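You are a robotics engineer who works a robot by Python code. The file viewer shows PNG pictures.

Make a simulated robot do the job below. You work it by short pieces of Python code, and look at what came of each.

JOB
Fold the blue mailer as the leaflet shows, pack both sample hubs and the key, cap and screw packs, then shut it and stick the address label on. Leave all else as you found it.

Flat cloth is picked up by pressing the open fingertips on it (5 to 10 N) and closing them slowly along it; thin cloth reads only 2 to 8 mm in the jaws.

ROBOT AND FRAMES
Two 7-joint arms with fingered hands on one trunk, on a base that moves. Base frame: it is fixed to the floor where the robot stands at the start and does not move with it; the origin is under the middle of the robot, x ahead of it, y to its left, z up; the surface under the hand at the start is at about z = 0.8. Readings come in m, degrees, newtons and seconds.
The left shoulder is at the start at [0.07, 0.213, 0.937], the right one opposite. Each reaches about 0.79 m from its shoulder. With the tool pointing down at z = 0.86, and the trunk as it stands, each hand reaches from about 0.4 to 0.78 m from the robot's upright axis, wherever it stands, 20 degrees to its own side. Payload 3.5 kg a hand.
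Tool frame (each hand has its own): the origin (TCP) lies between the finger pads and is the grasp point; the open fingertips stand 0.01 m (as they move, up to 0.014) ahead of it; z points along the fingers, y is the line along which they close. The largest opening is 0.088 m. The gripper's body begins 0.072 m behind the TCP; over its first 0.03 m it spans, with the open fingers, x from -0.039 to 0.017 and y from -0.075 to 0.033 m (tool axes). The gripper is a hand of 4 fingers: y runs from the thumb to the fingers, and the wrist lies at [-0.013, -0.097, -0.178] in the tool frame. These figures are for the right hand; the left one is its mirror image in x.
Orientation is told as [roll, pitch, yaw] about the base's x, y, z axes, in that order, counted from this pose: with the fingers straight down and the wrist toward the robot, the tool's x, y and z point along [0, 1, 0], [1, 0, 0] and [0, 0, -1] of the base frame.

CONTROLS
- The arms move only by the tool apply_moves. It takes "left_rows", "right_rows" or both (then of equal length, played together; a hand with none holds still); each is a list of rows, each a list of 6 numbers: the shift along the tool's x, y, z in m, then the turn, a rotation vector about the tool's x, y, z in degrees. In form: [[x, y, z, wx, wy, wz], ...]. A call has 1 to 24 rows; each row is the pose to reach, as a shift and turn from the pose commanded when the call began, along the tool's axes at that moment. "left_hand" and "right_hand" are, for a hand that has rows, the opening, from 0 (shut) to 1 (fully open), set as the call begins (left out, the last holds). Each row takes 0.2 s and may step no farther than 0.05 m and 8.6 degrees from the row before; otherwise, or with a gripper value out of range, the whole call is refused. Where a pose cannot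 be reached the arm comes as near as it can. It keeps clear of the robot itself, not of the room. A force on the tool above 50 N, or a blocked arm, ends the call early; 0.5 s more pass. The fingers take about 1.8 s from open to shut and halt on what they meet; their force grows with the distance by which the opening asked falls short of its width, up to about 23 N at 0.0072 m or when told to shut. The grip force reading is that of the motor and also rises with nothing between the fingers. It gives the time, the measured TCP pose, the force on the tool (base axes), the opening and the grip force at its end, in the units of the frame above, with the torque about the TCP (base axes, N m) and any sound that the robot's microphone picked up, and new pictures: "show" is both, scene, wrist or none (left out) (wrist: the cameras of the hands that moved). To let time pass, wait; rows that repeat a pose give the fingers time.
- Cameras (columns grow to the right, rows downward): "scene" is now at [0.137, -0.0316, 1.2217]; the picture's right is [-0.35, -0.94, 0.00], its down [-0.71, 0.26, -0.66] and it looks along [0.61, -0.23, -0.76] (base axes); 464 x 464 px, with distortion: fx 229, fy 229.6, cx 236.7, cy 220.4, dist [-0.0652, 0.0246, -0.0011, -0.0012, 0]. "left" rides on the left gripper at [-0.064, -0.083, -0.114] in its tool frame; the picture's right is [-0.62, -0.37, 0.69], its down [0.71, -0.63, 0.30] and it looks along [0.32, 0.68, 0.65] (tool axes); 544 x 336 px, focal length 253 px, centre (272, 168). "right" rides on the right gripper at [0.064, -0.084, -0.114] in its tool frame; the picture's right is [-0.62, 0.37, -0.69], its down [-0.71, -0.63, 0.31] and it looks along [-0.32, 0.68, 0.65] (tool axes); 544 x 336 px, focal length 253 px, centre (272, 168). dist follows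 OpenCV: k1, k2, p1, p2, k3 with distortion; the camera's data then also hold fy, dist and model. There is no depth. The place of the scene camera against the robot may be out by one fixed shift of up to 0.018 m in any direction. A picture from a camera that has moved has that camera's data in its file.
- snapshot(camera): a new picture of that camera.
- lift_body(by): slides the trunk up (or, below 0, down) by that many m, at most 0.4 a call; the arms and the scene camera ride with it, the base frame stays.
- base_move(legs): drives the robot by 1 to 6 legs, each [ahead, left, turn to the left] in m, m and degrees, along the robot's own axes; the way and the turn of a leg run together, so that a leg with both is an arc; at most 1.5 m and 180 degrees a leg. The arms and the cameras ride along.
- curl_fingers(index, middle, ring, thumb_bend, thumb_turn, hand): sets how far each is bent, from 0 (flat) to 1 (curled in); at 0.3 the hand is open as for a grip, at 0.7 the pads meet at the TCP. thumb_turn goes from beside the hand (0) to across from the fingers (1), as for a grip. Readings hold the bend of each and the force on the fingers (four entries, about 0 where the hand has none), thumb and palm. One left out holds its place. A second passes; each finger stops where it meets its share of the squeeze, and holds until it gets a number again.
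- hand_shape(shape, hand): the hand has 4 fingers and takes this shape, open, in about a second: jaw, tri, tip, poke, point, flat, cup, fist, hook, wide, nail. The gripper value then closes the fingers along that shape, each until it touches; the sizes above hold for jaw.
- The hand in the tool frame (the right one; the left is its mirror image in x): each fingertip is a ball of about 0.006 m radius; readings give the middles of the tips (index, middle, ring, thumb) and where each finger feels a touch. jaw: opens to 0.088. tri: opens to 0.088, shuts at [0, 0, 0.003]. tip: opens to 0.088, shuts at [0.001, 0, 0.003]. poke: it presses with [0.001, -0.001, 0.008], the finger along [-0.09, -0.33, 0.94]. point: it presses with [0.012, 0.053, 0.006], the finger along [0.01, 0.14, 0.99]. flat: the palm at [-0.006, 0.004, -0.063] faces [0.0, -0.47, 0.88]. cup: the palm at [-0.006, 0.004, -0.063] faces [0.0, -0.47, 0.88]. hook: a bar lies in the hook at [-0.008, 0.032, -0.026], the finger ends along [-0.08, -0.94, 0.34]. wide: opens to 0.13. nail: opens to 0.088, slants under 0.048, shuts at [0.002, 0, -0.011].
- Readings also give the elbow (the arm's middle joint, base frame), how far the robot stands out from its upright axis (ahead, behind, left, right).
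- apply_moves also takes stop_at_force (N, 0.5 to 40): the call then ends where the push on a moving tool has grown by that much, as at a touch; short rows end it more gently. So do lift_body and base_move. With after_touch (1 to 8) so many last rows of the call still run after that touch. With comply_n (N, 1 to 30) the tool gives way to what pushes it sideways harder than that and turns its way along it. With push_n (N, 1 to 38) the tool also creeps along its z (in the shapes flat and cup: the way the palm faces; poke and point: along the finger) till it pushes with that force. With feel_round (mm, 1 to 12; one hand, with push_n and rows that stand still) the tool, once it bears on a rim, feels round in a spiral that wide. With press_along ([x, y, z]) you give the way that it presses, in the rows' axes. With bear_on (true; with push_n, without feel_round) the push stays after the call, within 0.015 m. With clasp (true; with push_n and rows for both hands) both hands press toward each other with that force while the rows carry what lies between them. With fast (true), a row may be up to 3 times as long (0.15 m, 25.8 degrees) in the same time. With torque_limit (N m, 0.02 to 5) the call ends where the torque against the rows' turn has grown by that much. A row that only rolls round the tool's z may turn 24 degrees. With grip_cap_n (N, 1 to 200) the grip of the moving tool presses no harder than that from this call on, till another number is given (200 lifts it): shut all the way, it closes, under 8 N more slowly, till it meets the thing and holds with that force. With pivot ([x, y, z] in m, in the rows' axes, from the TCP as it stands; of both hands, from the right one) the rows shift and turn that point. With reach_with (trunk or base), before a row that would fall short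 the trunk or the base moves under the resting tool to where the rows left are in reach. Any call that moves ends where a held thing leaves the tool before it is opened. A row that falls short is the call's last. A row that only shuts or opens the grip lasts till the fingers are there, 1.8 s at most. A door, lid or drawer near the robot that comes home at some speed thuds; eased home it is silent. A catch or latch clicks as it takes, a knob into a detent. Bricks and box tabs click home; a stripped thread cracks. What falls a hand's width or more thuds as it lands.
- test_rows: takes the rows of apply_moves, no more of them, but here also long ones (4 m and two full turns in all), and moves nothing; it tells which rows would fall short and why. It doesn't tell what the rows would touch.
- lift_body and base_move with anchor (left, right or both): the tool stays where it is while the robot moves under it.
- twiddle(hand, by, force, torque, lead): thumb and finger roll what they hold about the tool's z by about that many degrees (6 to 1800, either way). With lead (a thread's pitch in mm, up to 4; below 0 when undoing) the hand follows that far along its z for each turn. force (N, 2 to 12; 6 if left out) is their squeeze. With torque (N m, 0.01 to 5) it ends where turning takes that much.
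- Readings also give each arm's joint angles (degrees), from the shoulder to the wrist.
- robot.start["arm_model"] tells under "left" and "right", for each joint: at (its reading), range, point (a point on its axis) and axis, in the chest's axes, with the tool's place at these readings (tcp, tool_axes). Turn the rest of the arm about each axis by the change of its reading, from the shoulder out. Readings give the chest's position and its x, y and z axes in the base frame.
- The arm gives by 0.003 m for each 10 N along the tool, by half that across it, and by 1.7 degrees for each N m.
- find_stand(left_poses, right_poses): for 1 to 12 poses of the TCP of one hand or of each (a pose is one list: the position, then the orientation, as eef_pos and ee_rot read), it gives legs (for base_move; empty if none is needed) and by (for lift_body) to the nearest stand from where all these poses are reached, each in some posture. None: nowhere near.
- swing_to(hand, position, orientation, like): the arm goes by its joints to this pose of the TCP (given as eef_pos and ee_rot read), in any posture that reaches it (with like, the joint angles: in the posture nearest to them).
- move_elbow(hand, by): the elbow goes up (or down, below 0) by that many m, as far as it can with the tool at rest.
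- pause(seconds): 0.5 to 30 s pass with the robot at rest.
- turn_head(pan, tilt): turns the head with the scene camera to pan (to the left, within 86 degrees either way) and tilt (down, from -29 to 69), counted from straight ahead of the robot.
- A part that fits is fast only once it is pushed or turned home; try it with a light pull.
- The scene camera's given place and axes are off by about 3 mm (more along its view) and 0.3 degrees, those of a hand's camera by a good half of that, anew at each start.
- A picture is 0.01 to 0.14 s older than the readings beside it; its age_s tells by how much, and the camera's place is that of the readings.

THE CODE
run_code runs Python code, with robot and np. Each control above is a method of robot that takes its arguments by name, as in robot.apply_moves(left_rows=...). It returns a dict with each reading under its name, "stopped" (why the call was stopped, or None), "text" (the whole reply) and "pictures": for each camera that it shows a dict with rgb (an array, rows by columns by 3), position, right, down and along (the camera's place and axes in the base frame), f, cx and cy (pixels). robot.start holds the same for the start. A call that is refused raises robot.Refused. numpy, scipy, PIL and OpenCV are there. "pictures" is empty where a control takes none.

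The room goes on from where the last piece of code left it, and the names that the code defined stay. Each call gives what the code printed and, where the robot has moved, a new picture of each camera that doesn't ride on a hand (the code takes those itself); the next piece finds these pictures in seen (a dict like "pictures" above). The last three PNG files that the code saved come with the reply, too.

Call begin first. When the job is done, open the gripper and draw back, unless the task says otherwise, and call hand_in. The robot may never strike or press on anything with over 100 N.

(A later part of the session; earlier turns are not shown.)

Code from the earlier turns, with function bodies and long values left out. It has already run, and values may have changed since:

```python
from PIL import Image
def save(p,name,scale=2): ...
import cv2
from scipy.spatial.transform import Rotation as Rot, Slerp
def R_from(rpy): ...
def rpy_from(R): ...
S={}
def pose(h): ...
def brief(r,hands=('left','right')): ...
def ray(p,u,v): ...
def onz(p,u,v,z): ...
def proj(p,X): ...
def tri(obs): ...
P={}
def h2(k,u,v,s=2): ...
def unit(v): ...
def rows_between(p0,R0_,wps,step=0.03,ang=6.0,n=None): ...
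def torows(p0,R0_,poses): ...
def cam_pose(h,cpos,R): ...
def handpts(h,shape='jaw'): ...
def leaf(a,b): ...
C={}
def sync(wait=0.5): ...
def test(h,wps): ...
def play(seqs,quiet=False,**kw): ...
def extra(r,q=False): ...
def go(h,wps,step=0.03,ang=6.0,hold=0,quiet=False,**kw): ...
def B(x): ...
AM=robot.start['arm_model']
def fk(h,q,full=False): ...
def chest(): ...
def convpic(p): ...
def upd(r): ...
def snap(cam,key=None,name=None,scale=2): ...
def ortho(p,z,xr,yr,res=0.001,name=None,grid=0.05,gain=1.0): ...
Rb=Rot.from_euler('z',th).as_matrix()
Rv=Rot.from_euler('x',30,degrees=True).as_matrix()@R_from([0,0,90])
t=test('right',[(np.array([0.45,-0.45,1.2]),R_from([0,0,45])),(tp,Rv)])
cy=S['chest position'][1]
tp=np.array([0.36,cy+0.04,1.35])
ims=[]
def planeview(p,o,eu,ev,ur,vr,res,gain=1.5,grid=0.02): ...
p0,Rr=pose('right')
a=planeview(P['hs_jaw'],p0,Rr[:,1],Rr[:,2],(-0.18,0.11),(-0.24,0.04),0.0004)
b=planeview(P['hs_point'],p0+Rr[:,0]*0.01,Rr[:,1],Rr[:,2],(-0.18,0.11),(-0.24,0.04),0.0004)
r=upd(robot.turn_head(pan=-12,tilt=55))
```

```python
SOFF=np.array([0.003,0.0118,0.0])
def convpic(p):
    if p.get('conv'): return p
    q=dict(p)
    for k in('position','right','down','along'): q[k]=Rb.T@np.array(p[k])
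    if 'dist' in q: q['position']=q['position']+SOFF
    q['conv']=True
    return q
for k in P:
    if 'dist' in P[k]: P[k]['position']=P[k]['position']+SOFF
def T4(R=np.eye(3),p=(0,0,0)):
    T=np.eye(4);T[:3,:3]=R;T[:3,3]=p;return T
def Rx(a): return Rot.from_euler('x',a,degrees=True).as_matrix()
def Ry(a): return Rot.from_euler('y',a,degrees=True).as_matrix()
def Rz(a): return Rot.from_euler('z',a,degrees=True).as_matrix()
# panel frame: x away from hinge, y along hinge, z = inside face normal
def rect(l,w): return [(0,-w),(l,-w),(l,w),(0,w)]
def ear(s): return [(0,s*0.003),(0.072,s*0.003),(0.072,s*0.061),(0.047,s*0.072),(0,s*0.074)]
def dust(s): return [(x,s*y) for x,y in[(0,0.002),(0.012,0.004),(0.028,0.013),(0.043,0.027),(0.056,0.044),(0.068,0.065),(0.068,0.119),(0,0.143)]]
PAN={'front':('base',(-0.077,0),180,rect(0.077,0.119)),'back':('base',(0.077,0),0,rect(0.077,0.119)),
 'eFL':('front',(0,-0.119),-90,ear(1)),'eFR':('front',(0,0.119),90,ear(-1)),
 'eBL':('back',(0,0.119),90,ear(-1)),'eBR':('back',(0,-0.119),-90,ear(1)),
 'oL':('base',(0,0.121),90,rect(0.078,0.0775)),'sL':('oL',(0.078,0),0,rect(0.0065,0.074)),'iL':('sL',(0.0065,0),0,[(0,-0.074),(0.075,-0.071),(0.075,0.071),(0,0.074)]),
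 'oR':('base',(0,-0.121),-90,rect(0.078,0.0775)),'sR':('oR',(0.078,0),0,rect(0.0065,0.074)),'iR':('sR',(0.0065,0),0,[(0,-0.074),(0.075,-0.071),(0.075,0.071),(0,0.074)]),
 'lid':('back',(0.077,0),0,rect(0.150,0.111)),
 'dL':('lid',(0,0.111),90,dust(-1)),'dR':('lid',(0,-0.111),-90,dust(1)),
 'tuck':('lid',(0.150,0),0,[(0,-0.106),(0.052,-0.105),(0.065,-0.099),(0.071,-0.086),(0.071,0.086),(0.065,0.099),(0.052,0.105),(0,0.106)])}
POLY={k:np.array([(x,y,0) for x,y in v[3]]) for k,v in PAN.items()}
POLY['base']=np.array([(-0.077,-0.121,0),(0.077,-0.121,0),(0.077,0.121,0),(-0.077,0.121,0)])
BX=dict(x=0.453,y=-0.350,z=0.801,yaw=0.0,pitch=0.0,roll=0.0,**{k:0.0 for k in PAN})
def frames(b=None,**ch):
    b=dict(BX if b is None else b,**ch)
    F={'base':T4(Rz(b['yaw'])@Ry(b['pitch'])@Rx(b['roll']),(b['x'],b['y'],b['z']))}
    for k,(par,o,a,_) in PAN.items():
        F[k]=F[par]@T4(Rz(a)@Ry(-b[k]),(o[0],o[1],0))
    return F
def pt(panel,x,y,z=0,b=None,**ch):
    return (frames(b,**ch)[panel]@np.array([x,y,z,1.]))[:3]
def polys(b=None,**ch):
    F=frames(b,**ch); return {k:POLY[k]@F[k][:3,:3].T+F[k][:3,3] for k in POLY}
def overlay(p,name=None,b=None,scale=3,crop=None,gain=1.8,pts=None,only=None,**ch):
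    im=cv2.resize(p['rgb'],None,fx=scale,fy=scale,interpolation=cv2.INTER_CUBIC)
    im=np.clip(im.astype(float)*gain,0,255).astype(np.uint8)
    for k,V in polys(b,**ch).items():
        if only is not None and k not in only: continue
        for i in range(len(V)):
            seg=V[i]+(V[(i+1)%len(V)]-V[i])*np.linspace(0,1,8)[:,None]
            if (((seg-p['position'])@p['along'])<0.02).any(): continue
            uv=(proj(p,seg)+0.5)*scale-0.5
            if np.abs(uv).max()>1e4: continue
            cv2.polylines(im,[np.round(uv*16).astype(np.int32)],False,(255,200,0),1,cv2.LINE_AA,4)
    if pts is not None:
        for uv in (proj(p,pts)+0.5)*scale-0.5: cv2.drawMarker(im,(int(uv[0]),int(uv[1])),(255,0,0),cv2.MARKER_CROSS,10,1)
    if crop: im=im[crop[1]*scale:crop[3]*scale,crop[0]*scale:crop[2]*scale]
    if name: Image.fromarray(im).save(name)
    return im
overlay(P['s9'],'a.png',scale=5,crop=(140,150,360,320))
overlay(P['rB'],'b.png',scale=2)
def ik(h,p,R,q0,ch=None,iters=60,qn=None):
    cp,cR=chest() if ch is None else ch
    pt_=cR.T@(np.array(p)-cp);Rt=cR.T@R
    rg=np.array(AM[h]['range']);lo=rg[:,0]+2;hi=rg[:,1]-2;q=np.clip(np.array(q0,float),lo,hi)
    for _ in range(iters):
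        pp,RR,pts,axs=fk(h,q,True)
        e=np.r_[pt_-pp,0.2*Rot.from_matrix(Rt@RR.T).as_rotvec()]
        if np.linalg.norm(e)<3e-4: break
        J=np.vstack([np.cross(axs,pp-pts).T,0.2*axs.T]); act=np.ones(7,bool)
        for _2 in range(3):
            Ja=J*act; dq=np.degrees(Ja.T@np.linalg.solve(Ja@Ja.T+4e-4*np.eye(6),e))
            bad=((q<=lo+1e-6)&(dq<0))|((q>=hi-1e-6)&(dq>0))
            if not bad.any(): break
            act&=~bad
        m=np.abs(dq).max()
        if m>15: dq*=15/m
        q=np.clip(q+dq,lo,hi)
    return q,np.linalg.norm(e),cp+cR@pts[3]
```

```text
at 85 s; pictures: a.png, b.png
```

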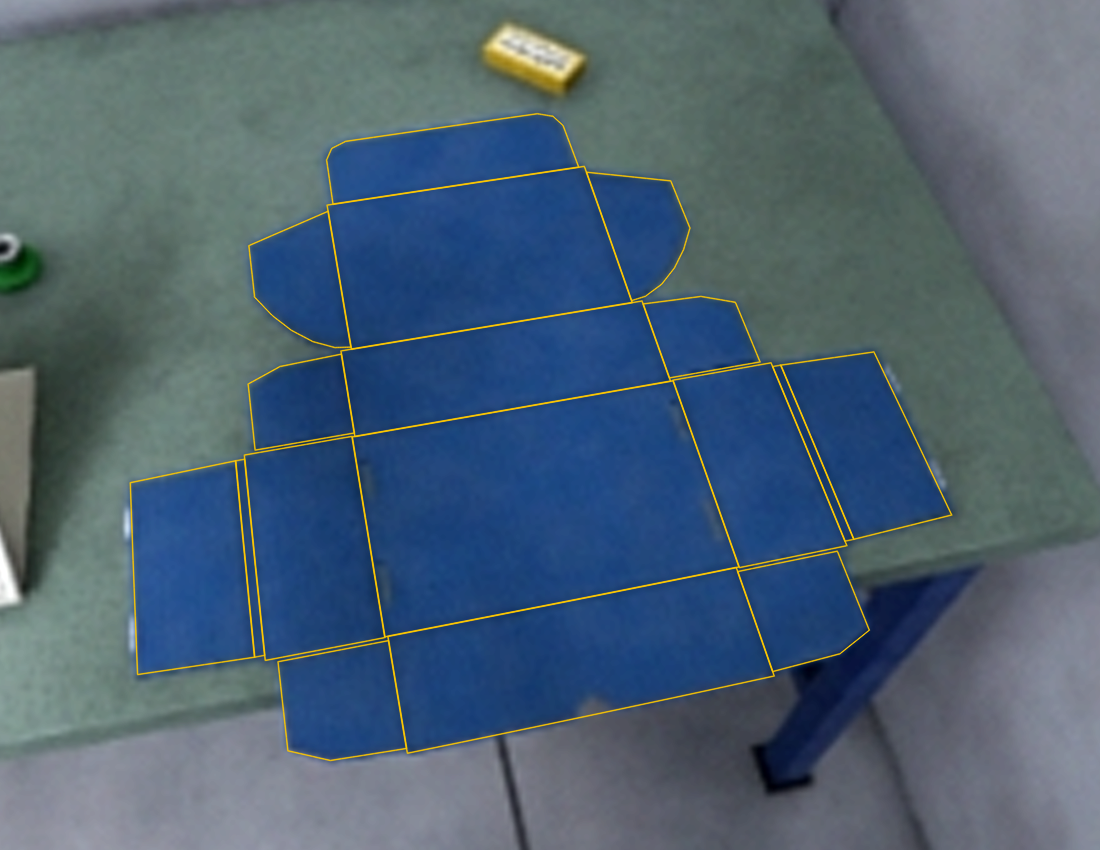

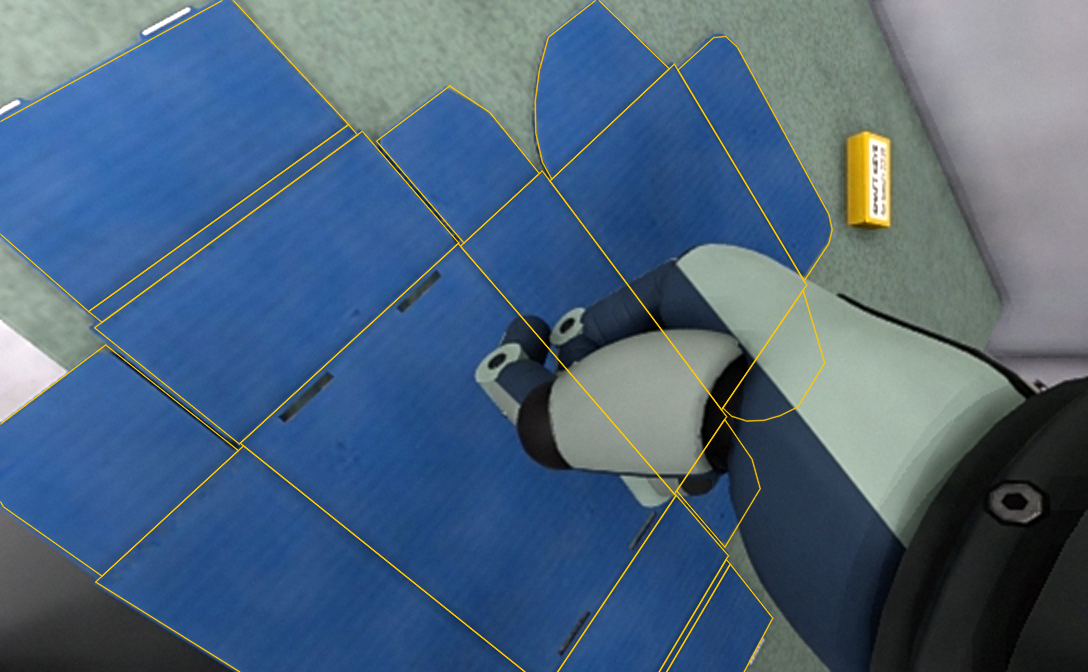

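```python
TZ=0.7995
def tips(h): return np.array(S[h+'_fingertips'])
def spheres(h,p,R,tp=None):
    tp=np.array(tips(h) if tp is None else tp,float).copy(); m=-1 if h=='left' else 1
    tp[:,0]*=m
    L=[]
    def seg(a,b,r0,r1,n,name):
        for t in np.linspace(0,1,n): L.append((np.array(a)*(1-t)+np.array(b)*t,r0+(r1-r0)*t,name))
    mc=[(0.008,0.025,-0.063),(-0.009,0.026,-0.066),(-0.026,0.025,-0.063),(0.002,-0.026,-0.076)]
    ln_=[0.076,0.081,0.076,0.084]
    for i,nm in enumerate(('index','middle','ring','thumb')):
        a=np.array(mc[i]);b=tp[i];d=np.linalg.norm(b-a);u=(b-a)/d
        n=np.array([0,u[2],-u[1]])*(1 if i<3 else -1)
        hgt=min(np.sqrt(max(ln_[i]**2-d**2,0))/2*0.9,0.026)
        mid=(a+b)/2+n*hgt
        seg(a,mid,0.008 if i<3 else 0.013,0.0075 if i<3 else 0.009,6,nm);seg(mid*0.85+b*0.15,mid*0.15+b*0.85,0.007,0.0062,5,nm);L.append((b,0.006,nm+'_tip'))
    for x in(-0.024,-0.009,0.004): seg((x,0.018,-0.071),(x,-0.04,-0.106),0.014,0.017,6,'palm')
    ax=unit([0,0.605,0.796]);e2=np.cross(ax,[1,0,0])
    for a in np.arange(0,360,45): L.append((np.array([-0.012,-0.047,-0.127])+0.024*(np.cos(np.radians(a))*np.array([1,0,0])+np.sin(np.radians(a))*e2),0.014,'flange'))
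    seg((-0.013,-0.065,-0.15),(-0.013,-0.097,-0.18),0.028,0.04,3,'wrist')
    seg((0.02,-0.065,-0.12),(0.06,-0.085,-0.12),0.008,0.008,4,'cam');L.append((np.array([0.068,-0.091,-0.121]),0.023,'cam'))
    c=np.array([l[0] for l in L]);c[:,0]*=m
    return p+c@R.T,np.array([l[1] for l in L]),[l[2] for l in L]
def dist_poly(c,Fk,V):
    q=(c-Fk[:3,3])@Fk[:3,:3]; V=V[:,:2]; a=V;b=np.roll(V,-1,0);e=b-a
    w=q[:,None,:2]-a[None]; t=np.clip((w*e).sum(2)/(e*e).sum(1),0,1)
    d2=np.linalg.norm(w-t[...,None]*e,axis=2).min(1)
    cr=e[None,:,0]*w[...,1]-e[None,:,1]*w[...,0]; ins=(cr>=0).all(1)|(cr<=0).all(1)
    return np.hypot(np.where(ins,0,d2),q[:,2])
def dist_box(c,lo,hi): return np.linalg.norm(np.maximum(0,np.maximum(np.array(lo)-c,c-np.array(hi))),axis=1)
LEAF=T4(np.array([unit([0.16,0,0.255]),[0,1,0],np.cross(unit([0.16,0,0.255]),[0,1,0])]).T,(0.44,0.205,0.80))
def clear(h,p,R,tp=None,b=None,other=None,thr=0.008,skip=(),**ch):
    c,r,nm=spheres(h,p,R,tp);F=frames(b,**ch);out=[]
    D={k:dist_poly(c,F[k],POLY[k])-r-0.00075 for k in POLY}
    D['table']=dist_box(c,(0.356,-0.745,TZ-0.035),(1.045,0.62,TZ))-r
    D['leaflet']=dist_poly(c,LEAF,np.array([(0,-0.215,0),(0.305,-0.215,0),(0.305,0.215,0),(0,0.215,0)]))-r
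    D['wall']=np.minimum(c[:,1]+0.84,1.06-c[:,0])-r
    if other is not None:
        c2,r2,_=spheres('left' if h=='right' else 'right',*other)
        D['other']=(np.linalg.norm(c[:,None]-c2[None],axis=2)-r2[None]).min(1)-r-0.01
    for k,d in D.items():
        if k in skip: continue
        best={}
        for i in np.where(d<thr)[0]: best[nm[i]]=min(best.get(nm[i],1),d[i])
        if best: out.append(k+':'+','.join('%s %.0f'%(n,v*1000) for n,v in sorted(best.items(),key=lambda t:t[1])[:3]))
    return ' | '.join(out)
go('right',[(np.array([0.40,-0.45,1.2]),R_from([0,0,20]))])
r=upd(robot.base_move(legs=[[-0.15,0,0]])); r=upd(robot.lift_body(by=-0.09)); sync(); print(S['chest position'],S['stands out'])
r=upd(robot.hand_shape(shape='jaw',hand='left'));r=upd(robot.hand_shape(shape='flat',hand='right'));sync()
RL=R_from([0,0,-65]); pL=np.array([0.475,-0.30,0.815])
print(test('left',[(pL+[0,0,0.1],RL),(pL,RL)]))
RR=R_from([0,-42,0]); 
def bytip(h,tip,R,i=0): return np.array(tip)-R@tips(h)[i]
def fw(a,r=0.055,y=0.03): return pt('front',r,y,-0.0072,front=a)
for a in(-15,30,60,90,125):
    p=bytip('right',fw(a),RR,1); print(a,p,clear('right',p,RR,other=(pL,RL),front=a),'||',clear('left',pL,RL,front=a))
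print(test('right',[(bytip('right',fw(-15)+[-0.06,0,0.2],RR,1),RR),(bytip('right',fw(-15)+[-0.06,0,0],RR,1),RR)]+[(bytip('right',fw(a),RR,1),RR) for a in(-15,30,60,90,125)]))
```

```text
t=88.3 stop=None
 right p=[ 0.4013 -0.4511  1.1987] rot=[-0.2  0.  20. ] F=[0.26 0.25 0.4 ] gap=0.0853 gf=0.0 err=[ 1.3 -1.1 -1.3] 0.2
[-0.1882 -0.2338  1.1494] [0.506, 0.265, 0.526, 0.517]
left hand would fall short: row 1, 2 (row 1: the arm is stretched; short by 0.006 m and 1.0 degrees; no clear posture reaches the last pose from here; it does with the base 0.1 m ahead and 0.0 to the left; with reach_with the robot looks for a place from which the rows are in reach)
left fingertips at the last pose, as now bent (base frame): [[0.423, -0.428, 0.811], [0.437, -0.425, 0.81], [0.45, -0.421, 0.813], [0.402, -0.331, 0.812]]
-15 [ 0.269  -0.3712  0.7089] front:ring -7,middle -6,index -5 || base:middle_tip 4,index_tip 6,thumb_tip 6 | table:middle_tip 7,index_tip 8,thumb_tip 8
30 [ 0.269  -0.3712  0.7513] front:middle_tip 0,middle 3,ring_tip 5 || base:middle_tip 4,index_tip 6,thumb_tip 6 | table:middle_tip 7,index_tip 8,thumb_tip 8
60 [ 0.2865 -0.3712  0.7741] front:middle_tip 0,middle 5,ring_tip 8 || base:middle_tip 4,index_tip 6,thumb_tip 6 | table:middle_tip 7,index_tip 8,thumb_tip 8
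90 [ 0.313  -0.3712  0.7851] front:middle_tip 0,middle 6 || base:middle_tip 4,index_tip 6,thumb_tip 6 | table:middle_tip 7,index_tip 8,thumb_tip 8
125 [ 0.3459 -0.3712  0.7793] front:middle_tip 0,middle 5,index_tip 6 || base:middle_tip 4,index_tip 6,thumb_tip 6 | table:middle_tip 7,index_tip 8,thumb_tip 8
right hand would fall short: row 1, 2, 3, 4, 5, 6 (row 1: joint 4 at its end (1 is at the shoulder); short by 0.154 m and 33.0 degrees; another posture of the arm reaches the last pose; with reach_with the robot looks for a place from which the rows are in reach)
right fingertips at the last pose, as now bent (base frame): [[0.323, -0.425, 0.847], [0.329, -0.445, 0.851], [0.318, -0.463, 0.849], [0.29, -0.395, 0.84]]
at 96 s; pictures: scene
```

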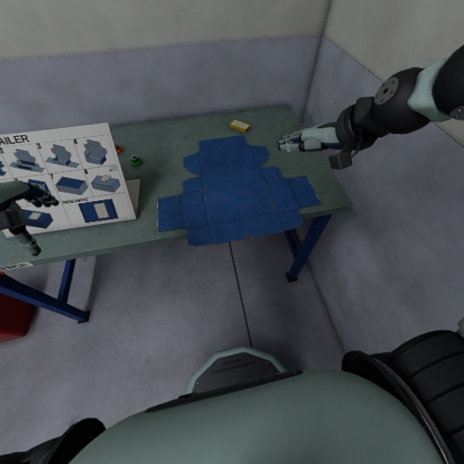

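```python
r=upd(robot.base_move(legs=[[0.09,0,0]])); r=upd(robot.lift_body(by=0.04)); sync(); print(S['chest position'],S['stands out'])
def short(t): return t.split('\n')[0][:400]
print(short(test('left',[(pL+[0,0,0.1],RL),(pL,RL)])))
for yaw in(20,40,55):
    RR=R_from([0,-42,yaw])
    st=pt('front',0.058,0.02,-0.022)
    wp=[(bytip('right',st+[-0.045,0,0.12],RR,1),RR),(bytip('right',st+[-0.045,0,0],RR,1),RR),(bytip('right',st,RR,1),RR)]+[(bytip('right',fw(a,y=0.02),RR,1),RR) for a in(0,30,60,90,125)]
    print(yaw,short(test('right',wp)))
    for (p,R),a in zip(wp,(0,0,0,0,30,60,90,125)): print('  ',a,clear('right',p,RR,other=(pL,RL),front=a))
```

```text
[-0.0979 -0.2344  1.1895] [0.538, 0.265, 0.526, 0.516]
every row is in reach
20 right hand would fall short: row 1, 2, 3, 4, 5, 6, 7, 8 (row 1: joint 4 at its end (1 is at the shoulder); short by 0.27 m and 33.0 degrees; another posture of the arm reaches the last pose; with reach_with the robot looks for a place from which the rows are in reach)
   0 
   0 
   0 
   0 front:ring -4,middle -1,index 0
   30 front:middle_tip 0,ring_tip 2,middle 3
   60 front:middle_tip 0,ring_tip 2,middle 5
   90 front:middle_tip 0,ring_tip 1,middle 6
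   125 front:middle_tip 0,ring_tip 1,middle 5
40 right hand would fall short: row 1, 2, 3 (row 1: joint 4 at its end (1 is at the shoulder); short by 0.25 m and 33.0 degrees; another posture of the arm reaches the last pose; with reach_with the robot looks for a place from which the rows are in reach)
   0 
   0 
   0 front:ring 7
   0 front:ring -8,middle -1,middle_tip 0
   30 front:ring_tip -2,ring -1,middle_tip 0
   60 front:ring_tip -5,ring -2,middle_tip 0
   90 front:ring_tip -6,ring -2,middle_tip 0
   125 front:ring_tip -5,ring -1,middle_tip 0
55 every row is in reach
   0 
   0 
   0 front:ring 7
   0 front:ring -8,middle -2,middle_tip 0
   30 front:ring_tip -4,ring -4,middle_tip 0
   60 front:ring -7,ring_tip -5,middle_tip 0
   90 front:ring -6,ring_tip -3,middle_tip 0
   125 front:ring -6,ring_tip -4,middle_tip 0
at 104 s; pictures: scene
```

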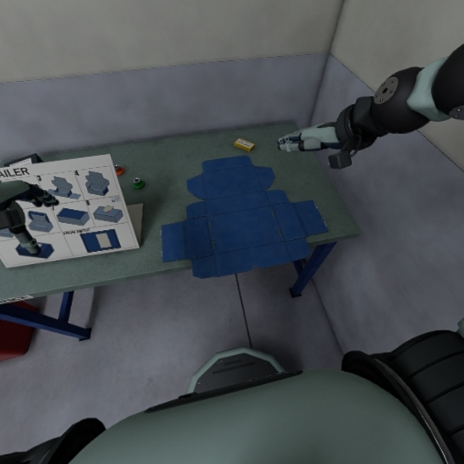

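```python
go('left',[(np.array([0.40,-0.2,1.05]),R_from([0,0,-40])),(pL+[0,0,0.012],RL)],hold=2)
r=go('left',(pL+[0,0,-0.015],RL),step=0.003,stop_at_force=3)
r=sync(); print(pose('left')[0],r['left_contact_force'],r['left_finger forces'],r['left_fingertips'])
print(pose('left')[0]+tips('left')@pose('left')[1].T)
```

```text
t=111.2 stop=None
 left p=[ 0.473  -0.2991  0.8264] rot=[ -0.1   0.1 -65.1] F=[ 0.3   0.05 -0.3 ] gap=0.0798 gf=0.0 err=[-2.   0.9 -0.6] 0.2
t=113.5 stop=stopped in row 8 (left hand): the force on the tool changed by as much as was asked; the commanded pose now lies on the row's line, as far along as the tool got
 left p=[ 0.4752 -0.3     0.8119] rot=[  0.   -0.1 -65.1] F=[-0.07  1.51  1.  ] gap=0.0797 gf=0.1 err=[ 0.2  0.  11.9] 0.1
  >> stopped in row 8 (left hand): the force on the tool changed by as much as was asked; the commanded pose now lies on the row's line, as far along as the tool got
[ 0.4751 -0.2998  0.8119] [1.21 0.62 0.9 ] [0.0, 1.1, 0.0, 0.0, 0.0, 0.1] [[-0.0043, 0.0491, 0.0016], [0.0094, 0.0497, 0.0028], [0.0222, 0.0494, 0.0], [0.0, -0.0503, 0.0016]]
[[ 0.492  -0.3461  0.8102]
 [ 0.5046 -0.3409  0.809 ]
 [ 0.5161 -0.3352  0.8118]
 [ 0.4538 -0.2542  0.8104]]
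at 115 s; pictures: scene
```

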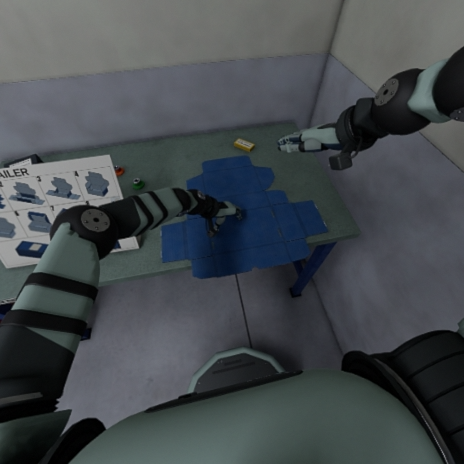

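```python
TZ=0.801;BX['z']=0.802
def st(h):
    print(h,'p',S[h+'_eef_pos'],'rot',S[h+'_ee_rot'],'F',S[h+'_contact_force'],'T',S[h+'_torque'],'ff',S[h+'_finger forces'],'gap',S[h+'_finger_gap'])
r=go('left',(C['left'][0]+[0,0,-0.004],RL),step=0.002,hold=3); st('left')
def contact(h,R,panel,x,y,side=-1,i=0,tp=None,gap=0.0,**ch):
    """hand pose with fingertip i at (x,y) on panel; side -1 = outside face; shifted so nothing penetrates"""
    tp=tips(h) if tp is None else np.array(tp)
    F=frames(**ch)[panel]; n=F[:3,2]*side
    p=(F@np.array([x,y,0,1]))[:3]+n*0.00675-R@tp[i]
    for _ in range(40):
        c,r,nm=spheres(h,p,R,tp); d=(dist_poly(c,F,POLY[panel])-r-0.00075).min()
        if d>-0.0003: break
        p=p+n*max(0.0005,-d*0.8)
    return p+n*gap
RR=R_from([0,-42,55])
p_un=contact('right',RR,'front',0.058,0.02,-1,2,gap=0.012,front=0)
print(p_un,clear('right',p_un,RR,thr=0.02))
wp=[(np.array([0.36,-0.45,1.0]),RR),(p_un+[-0.05,0,0.12],RR),(p_un+[-0.05,0,0],RR)]
print(short(test('right',wp)))
for p,R in rows_between(*C['right'],wp): 
    c=clear('right',p,R,other=C['left'],thr=0.015)
    if c: print(p,c)
```

```text
t=118.1 stop=None
 left p=[ 0.4754 -0.3002  0.8115] rot=[  0.2  -0.6 -65. ] F=[-0.65  2.52  6.8 ] gap=0.0801 gf=0.1 err=[ 0.3 -0.4  3.6] 0.6
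left p [ 0.4754 -0.3002  0.8115] rot [  0.2  -0.6 -65. ] F [-0.65  2.52  6.8 ] T [-0.28 -0.17  0.02] ff [0.1, 6.4, 0.0, 0.0, 0.1, 0.0] gap 0.0801
[ 0.2676 -0.3933  0.7046] front:ring 12,middle 19,middle_tip 20
every row is in reach
at 119 s; pictures: scene
```

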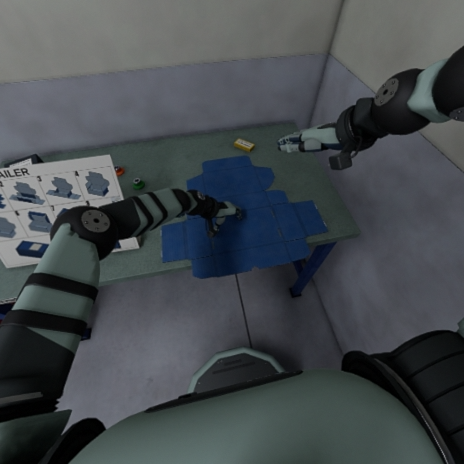

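```python
RL2=RL@Rx(-2.5)
r=go('left',(C['left'][0]+[0,0,-0.0015],RL2),step=0.002,ang=1,hold=3); st('left')
r=go('right',wp+[(p_un,RR)],hold=2); print(S['right_elbow'])
def arc(h,R,panel,x,y,side,i,angs,key=None,**ch):
    return [(contact(h,R(a) if callable(R) else R,panel,x,y,side,i,**{key or panel:a},**ch),R(a) if callable(R) else R) for a in angs]
for a0,a1 in((0,15),(15,30),(30,45)):
    r=go('right',arc('right',RR,'front',0.058,0.02,-1,2,np.linspace(a0,a1,4)),step=0.005,hold=3,quiet=True); st('right')
p=snap('scene'); overlay(p,'a.png',scale=5,crop=(140,130,360,320),front=45); snap('left',None,'b.png'); st('left')
```

```text
t=122.4 stop=None
 left p=[ 0.4758 -0.3019  0.8109] rot=[ -0.2  -2.3 -65.1] F=[-0.51  0.01  6.6 ] gap=0.0794 gf=0.1 err=[ 0.7 -2.1  4.5] 0.3
left p [ 0.4758 -0.3019  0.8109] rot [ -0.2  -2.3 -65.1] F [-0.51  0.01  6.6 ] T [0.31 0.12 0.  ] ff [0.1, 0.8, 0.0, 0.0, 6.8, 0.0] gap 0.0794
t=128.8 stop=None
 right p=[ 0.2676 -0.3943  0.7038] rot=[ -0.2 -42.   54.9] F=[ 0.46 -0.32 -0.7 ] gap=0.0802 gf=0.1 err=[-0.  -1.  -0.8] 0.3
[ 0.11 -0.64  1.02]
right p [ 0.2672 -0.3946  0.7379] rot [ -0.1 -41.7  54.6] F [-1.06 -0.9  -2.1 ] T [-0.02  0.09  0.01] ff [0.1, 0.3, 2.5, 0.0, 0.0, 0.0] gap 0.0802
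right p [ 0.2726 -0.3946  0.7549] rot [ -0.2 -41.7  54.7] F [-3.09 -0.35 -4.6 ] T [ 0.02  0.04 -0.01] ff [0.1, 0.0, 5.1, 0.0, 0.1, 0.1] gap 0.0802
right p [ 0.2793 -0.3943  0.77  ] rot [ -0.2 -41.8  54.7] F [-1.94 -1.06 -5.  ] T [ 0.02  0.08 -0.01] ff [0.0, 0.0, 5.7, 0.0, 0.0, 0.0] gap 0.0802
left p [ 0.4764 -0.3016  0.815 ] rot [  0.   -2.2 -64.9] F [ 0.44  0.38 13.7 ] T [0.41 0.2  0.06] ff [0.0, 2.9, 0.0, 0.0, 11.4, 0.1] gap 0.0775
at 139 s; pictures: scene, a.png, b.png
```

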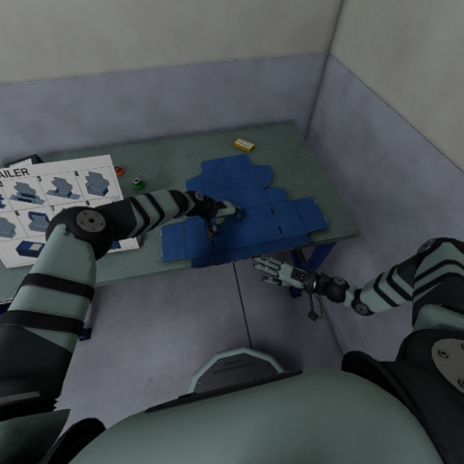

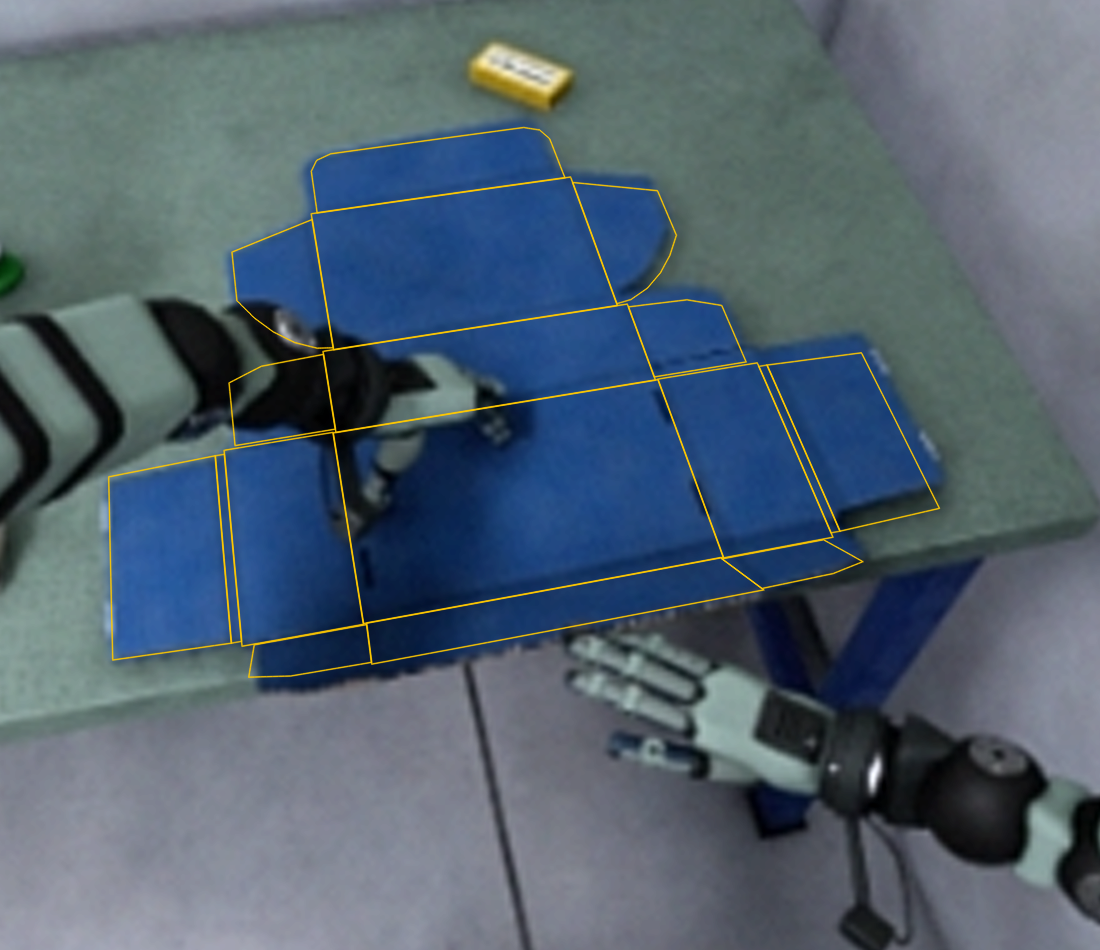

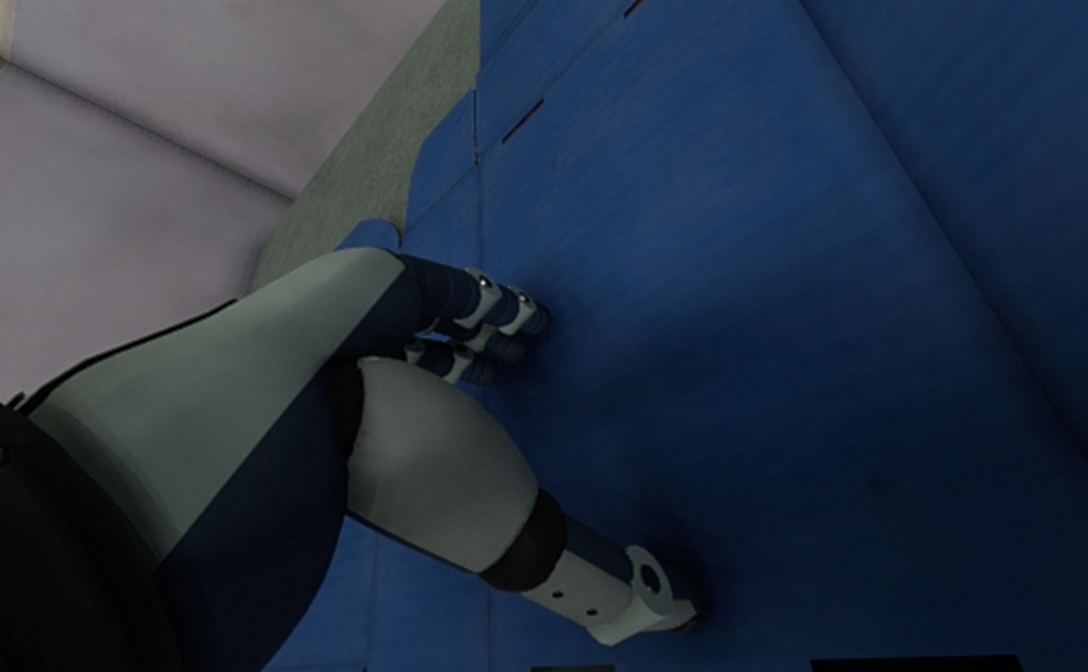

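```python
for a0,a1 in((45,36),(36,27),(27,18),(18,9),(9,0)):
    r=go('right',arc('right',RR,'front',0.058,0.02,-1,2,np.linspace(a0,a1,3)[1:]),step=0.005,hold=3,quiet=True); print(a1,S['right_contact_force'],S['right_finger forces'],S['left_contact_force'])
r=go('right',(p_un,RR),hold=2)
p=snap('scene'); overlay(p,'a.png',scale=5,crop=(140,130,360,320),front=10); snap('left',None,'b.png'); st('left')
```

```text
36 [-1.88 -0.84 -2.3 ] [0.1, 0.1, 2.6, 0.0, 0.1, 0.0] [-0.3   2.28  8.9 ]
27 [-0.83  0.66 -2.5 ] [0.0, 0.0, 1.7, 0.0, 0.0, 0.0] [1.51 1.79 8.8 ]
18 [-0.33  0.14 -0.3 ] [0.1, 0.0, 0.0, 0.0, 0.1, 0.0] [1.65 1.   9.4 ]
9 [-0.21 -0.54  0.5 ] [0.1, 0.0, 0.0, 0.1, 0.0, 0.0] [ 1.74 -0.1   7.7 ]
0 [-0.63  0.09 -0.6 ] [0.0, 0.0, 0.0, 0.0, 0.0, 0.1] [2.07 0.37 8.4 ]
t=152.0 stop=None
 right p=[ 0.2692 -0.396   0.7032] rot=[ -0.3 -42.1  55.3] F=[0.32 0.46 0.9 ] gap=0.0802 gf=0.0 err=[ 1.6 -2.7 -1.4] 0.3
left p [ 0.4748 -0.3006  0.8121] rot [ -0.1  -2.2 -65.2] F [ 1.41 -1.07  8.3 ] T [ 0.37  0.21 -0.08] ff [0.0, 0.1, 0.0, 0.0, 8.1, 0.0] gap 0.0757
at 154 s; pictures: scene, a.png, b.png
```

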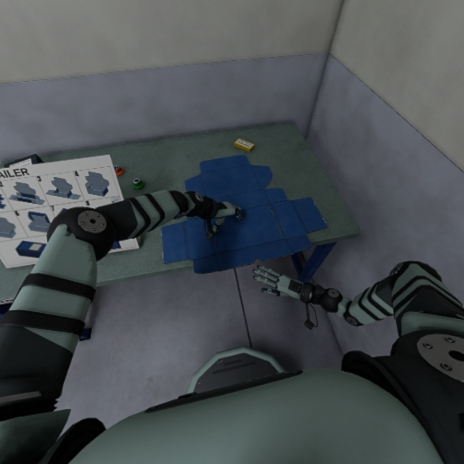

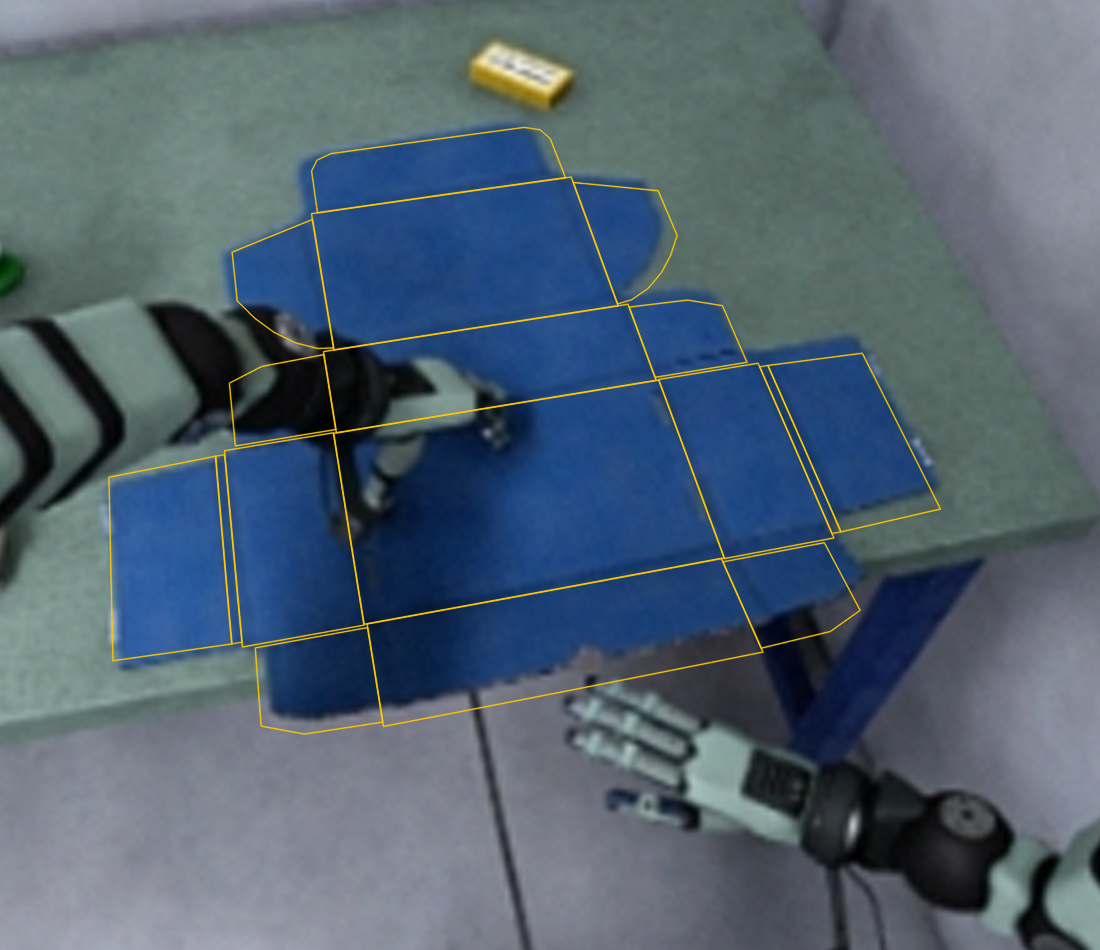

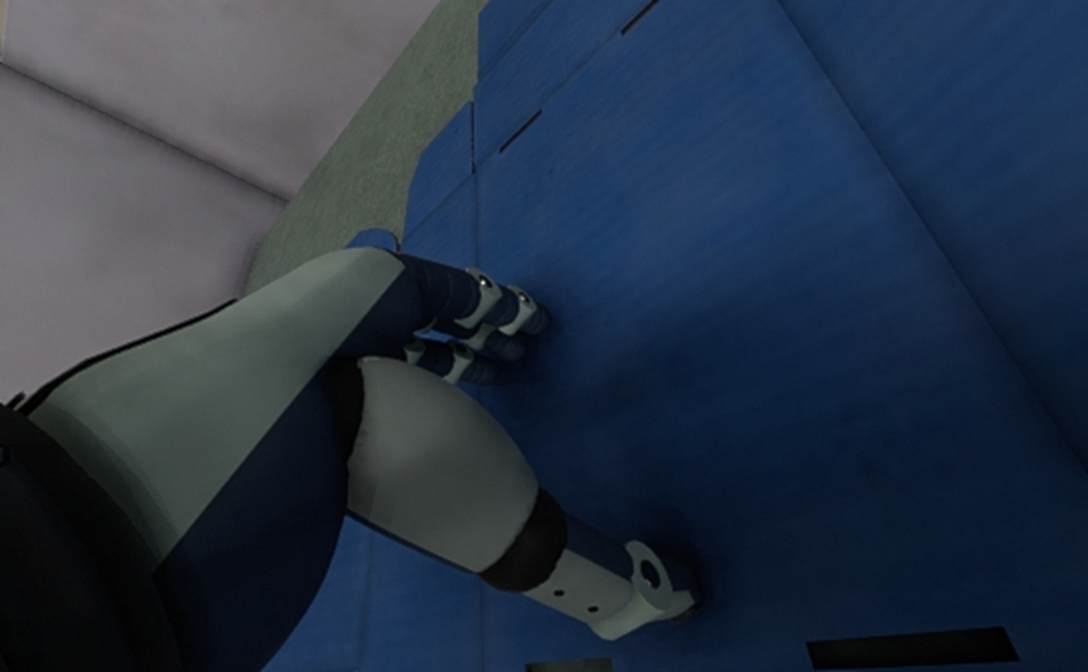

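```python
from scipy.optimize import least_squares
from scipy.ndimage import map_coordinates, gaussian_filter
def robot_spheres():
    cs=[];rs=[]
    for h in('left','right'):
        c,r,_=spheres(h,*pose(h)); cs.append(c);rs.append(r+0.003)
        p,R=pose(h); w=p+R@np.array([0.013 if h=='left' else -0.013,-0.097,-0.178]); e=np.array(S[h+'_elbow'])
        cp,cR=chest(); sh=cp+cR@np.array([0.068,0.213 if h=='left' else -0.213,0])
        for a,b,rr in((w,e,0.05),(e,sh,0.06)):
            cs.append(a+(b-a)*np.linspace(0,1,10)[:,None]);rs.append(np.full(10,rr))
    return np.vstack(cs),np.concatenate(rs)
def snap(cam,key=None,name=None,scale=2):
    p=convpic(robot.snapshot(camera=cam)['pictures'][cam]); p['occ']=robot_spheres()
    P['last_'+cam]=p
    if key: P[key]=p
    if name: save(p,name,scale)
    return p
def visible(p,X,b,own):
    o=p['position'];d=X-o;L=np.linalg.norm(d,axis=1);u=d/L[:,None];vis=(d@p['along'])>0.03
    F=frames(b)
    for k in POLY:
        n=F[k][:3,2];den=u@n;den[np.abs(den)<1e-6]=1e-6;t=((F[k][:3,3]-o)@n)/den
        H=o+u*t[:,None];ins=dist_poly(H,F[k],POLY[k])<0.0012
        vis&=~(ins&(t>0)&(t<L-0.006)&(own!=k))
    if 'occ' in p:
        c,r=p['occ'];keep=np.linalg.norm(c-o,axis=1)>r+0.012;c=c[keep];r=r[keep]
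        t=u@(c-o).T;dd=((c-o)**2).sum(1)[None]-t**2
        vis&=~((dd<r[None]**2)&(t>0)&(t<L[:,None]+0.005)).any(1)
    return vis
def edge_samples(b):
    out=[]
    for k,V in POLY.items():
        for i in range(len(V)):
            a,c=V[i],V[(i+1)%len(V)];L=np.linalg.norm(c-a)
            if L<0.01: continue
            for t in (np.arange(int(L/0.007))+0.5)/int(L/0.007): out.append((k,a+(c-a)*t,(c-a)/L))
    F=frames(b);own=np.array([o[0] for o in out]);Lp=np.array([o[1] for o in out]);Ld=np.array([o[2] for o in out])
    X=np.array([F[k][:3,:3]@x+F[k][:3,3] for k,x in zip(own,Lp)]);keep=np.ones(len(X),bool)
    for k in POLY:   # drop edges that run against a nearly coplanar neighbour
        near=(dist_poly(X,F[k],POLY[k])<0.0042)&(own!=k)
        cop=np.array([F[j][:3,2]@F[k][:3,2]>0.9 for j in own]); keep&=~(near&cop)
    return own[keep],Lp[keep],Ld[keep]
def world(b,own,Lp):
    F=frames(b);X=np.zeros_like(Lp)
    for k in set(own): m=own==k;X[m]=Lp[m]@F[k][:3,:3].T+F[k][:3,3]
    return X
SC=lambda k:0.001 if k in'xyz' else 1.0
def refine(pics,keys,b=None,rng=(6,4,2.5,2),prior=0.02,verbose=True):
    b=dict(BX if b is None else b)
    G=[]
    for p in pics:
        f=np.log(p['rgb'].astype(float)+12); G.append([gaussian_filter(x,0.7) for x in(f[...,2]-f[...,1],f[...,2]-f[...,0],f[...,2]*0.8)])
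    for k_ in rng:
        own,Lp,Ld=edge_samples(b);X=world(b,own,Lp);X2=world(b,own,Lp+Ld*0.002);obs=[]
        for p,g in zip(pics,G):
            kk=k_*(1 if 'dist' in p else 1.6)
            m=visible(p,X,b,own);uv=proj(p,X);H,W=p['rgb'].shape[:2];m&=(uv[:,0]>4)&(uv[:,0]<W-4)&(uv[:,1]>4)&(uv[:,1]<H-4)
            idx=np.where(m)[0]
            if not len(idx): continue
            uv=uv[idx];t=proj(p,X2[idx])-uv;t/=np.linalg.norm(t,axis=1)[:,None]+1e-9;n=np.c_[-t[:,1],t[:,0]]
            s=np.arange(-kk,kk+0.01,0.25);Q=uv[:,None]+n[:,None]*s[None,:,None];E=0
            for ch in g:
                v=sum(map_coordinates(ch,[Q[...,1]+t[:,1:2]*j,Q[...,0]+t[:,0:1]*j],order=1,mode='nearest') for j in(-1.5,0,1.5))/3
                E=E+np.gradient(v,0.25,axis=1)**2
            E=np.sqrt(E)*np.exp(-(s/kk)**2*0.5);j=E.argmax(1);e=E.max(1);ok=(j>0)&(j<len(s)-1)&(e>0.035)
            obs.append((p,idx[ok],Q[np.arange(len(idx)),j][ok],n[ok],np.minimum(e[ok]/0.12,1)))
        x0=np.array([b[k]/SC(k) for k in keys])
        def res(x):
            bb=dict(b,**{k:v*SC(k) for k,v in zip(keys,x)});XX=world(bb,own,Lp)
            return np.concatenate([((proj(p,XX[i])-q)*n).sum(1)*w for p,i,q,n,w in obs if len(i)]+[(x-x0)*prior])
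        sol=least_squares(res,x0,loss='soft_l1',f_scale=0.5,max_nfev=12,diff_step=None)
        b.update({k:float(v*SC(k)) for k,v in zip(keys,sol.x)})
    if verbose:
        sd=np.sqrt(np.diag(np.linalg.inv(sol.jac.T@sol.jac+1e-9*np.eye(len(keys)))))*0.7
        print('fit:',' '.join('%s=%.4f'%(k,b[k]) if k in'xyz' else '%s=%.1f(%.1f)'%(k,b[k],s_) for k,s_ in zip(keys,sd)),'| n',sum(len(o[1]) for o in obs),'med',np.round(np.median(np.abs(sol.fun)),2))
    return b
def boxcrop(p,b=None,m=18):
    uv=proj(p,np.vstack(list(polys(b).values())));lo=np.maximum(uv.min(0)-m,0).astype(int);hi=np.minimum(uv.max(0)+m,464).astype(int)
    return (lo[0],lo[1],hi[0],hi[1])
def show(p=None,name='a.png',b=None,both=False,scale=5,**ch):
    p=P['last_scene'] if p is None else p; b=dict(BX if b is None else b,**ch)
    if 'dist' in p: cr=boxcrop(p,b)
    else: cr=None;scale=2
    im=overlay(p,None,b,scale,cr)
    if both:
        im0=overlay(p,None,b,scale,cr,only=[]); im=np.hstack([im0,im]) if 'dist' in p else np.vstack([im0,im])
    Image.fromarray(im).save(name)
go('left',(C['left'][0]+[0,0,0.02],RL),hold=2)
p=snap('scene');pl=snap('left')
BX.update(x=0.459,y=-0.348,yaw=3,front=20)
BX=refine([p,pl],['x','y','yaw','front']); show(p);show(pl,'b.png')
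```

```text
t=157.3 stop=None
 left p=[ 0.4746 -0.3017  0.8269] rot=[  0.   -0.2 -65.2] F=[-0.03 -0.41  0.2 ] gap=0.0804 gf=0.2 err=[-0.5 -1.9  0.5] 0.3
fit: x=0.4580 y=-0.3529 yaw=2.4(0.1) front=22.8(0.5) | n 254 med 0.24
at 157 s; pictures: scene, a.png, b.png
```

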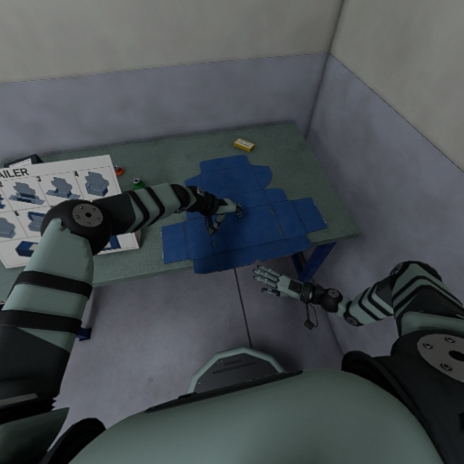

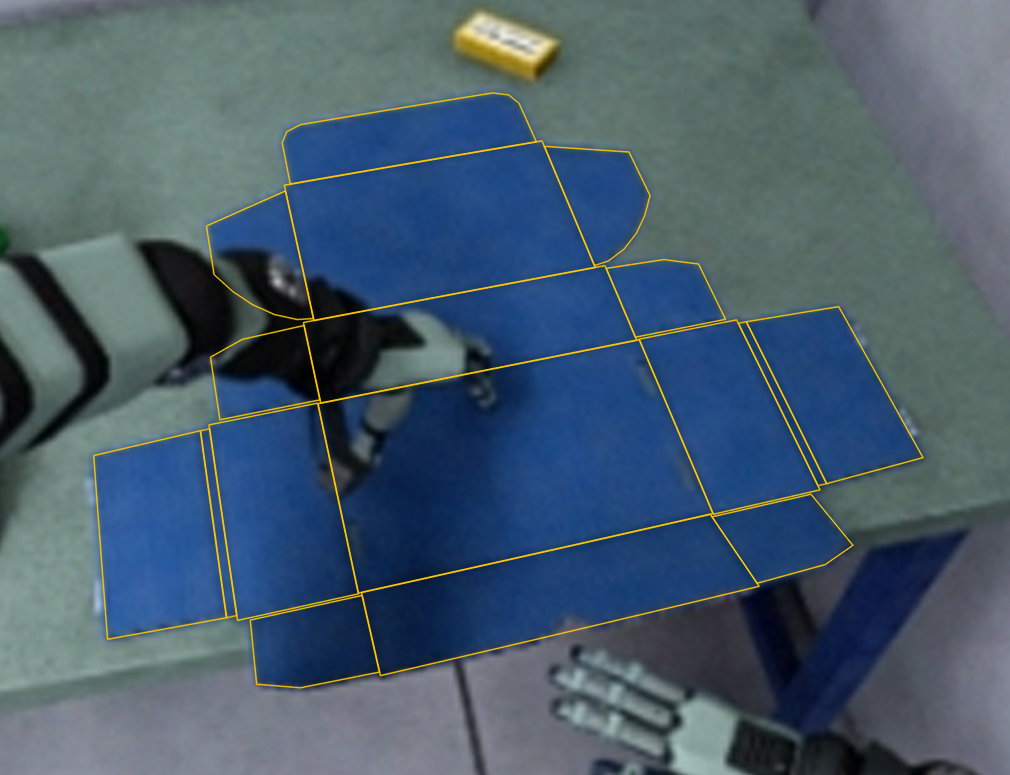

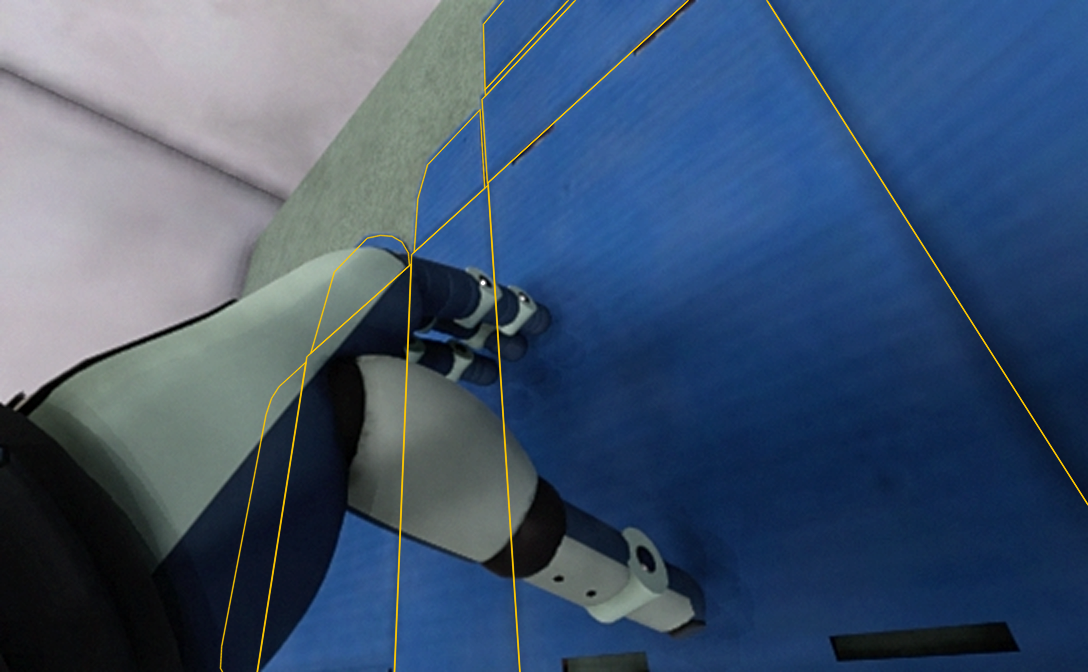

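```python
def bp(x,y,z=0): return pt('base',x,y,z)
def press(h,p,R,f=16,z0=None):
    """come down from above p and press with about f N"""
    go(h,(np.array(p)+[0,0,0.008],R),hold=1,quiet=True)
    go(h,(np.array(p)+[0,0,-0.003],R),step=0.004,hold=2,quiet=True)
    for _ in range(5):
        fz=S[h+'_contact_force'][2]
        if abs(fz-f)<3: break
        go(h,(C[h][0]+[0,0,np.clip((fz-f)*0.0005,-0.004,0.004)],R),hold=2,quiet=True)
    st(h)
RL=R_from([0,0,-75])@Rx(-1.2); pL=bp(0.0,0.0,0.0095)
print(short(test('left',[(pL+[0,0,0.01],RL),(pL,RL)])),clear('left',pL,RL,front=120,thr=0.015))
go('left',(pL+[0,0,0.015],RL))
press('left',pL,RL,18)
for a in(25,60,90,115): print(clear('right',contact('right',RR,'front',0.06,0,-1,2,front=a),RR,other=C['left'],front=a,thr=0.01))
```

```text
every row is in reach base:thumb_tip -0,middle_tip 0,index_tip 2 | table:thumb_tip 2,middle_tip 2,index_tip 4
t=158.2 stop=None
 left p=[ 0.4567 -0.3556  0.8251] rot=[ -0.2  -1.  -74.7] F=[ 0.18  0.13 -0.2 ] gap=0.0853 gf=0.0 err=[-1.3 -2.7 -1.4] 0.4
left p [ 0.4588 -0.3535  0.8103] rot [  0.1  -1.9 -75.2] F [-5.22  5.37 16.5 ] T [-0.02 -0.02 -0.06] ff [0.0, 9.4, 0.0, 0.0, 7.6, 0.0] gap 0.0786
front:ring_tip 0,ring 0,middle_tip 4
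front:ring_tip 0,ring 2,middle_tip 9
front:ring_tip -0,ring 3,middle_tip 10
front:ring_tip 0,ring 3,middle_tip 9
at 162 s; pictures: scene
```

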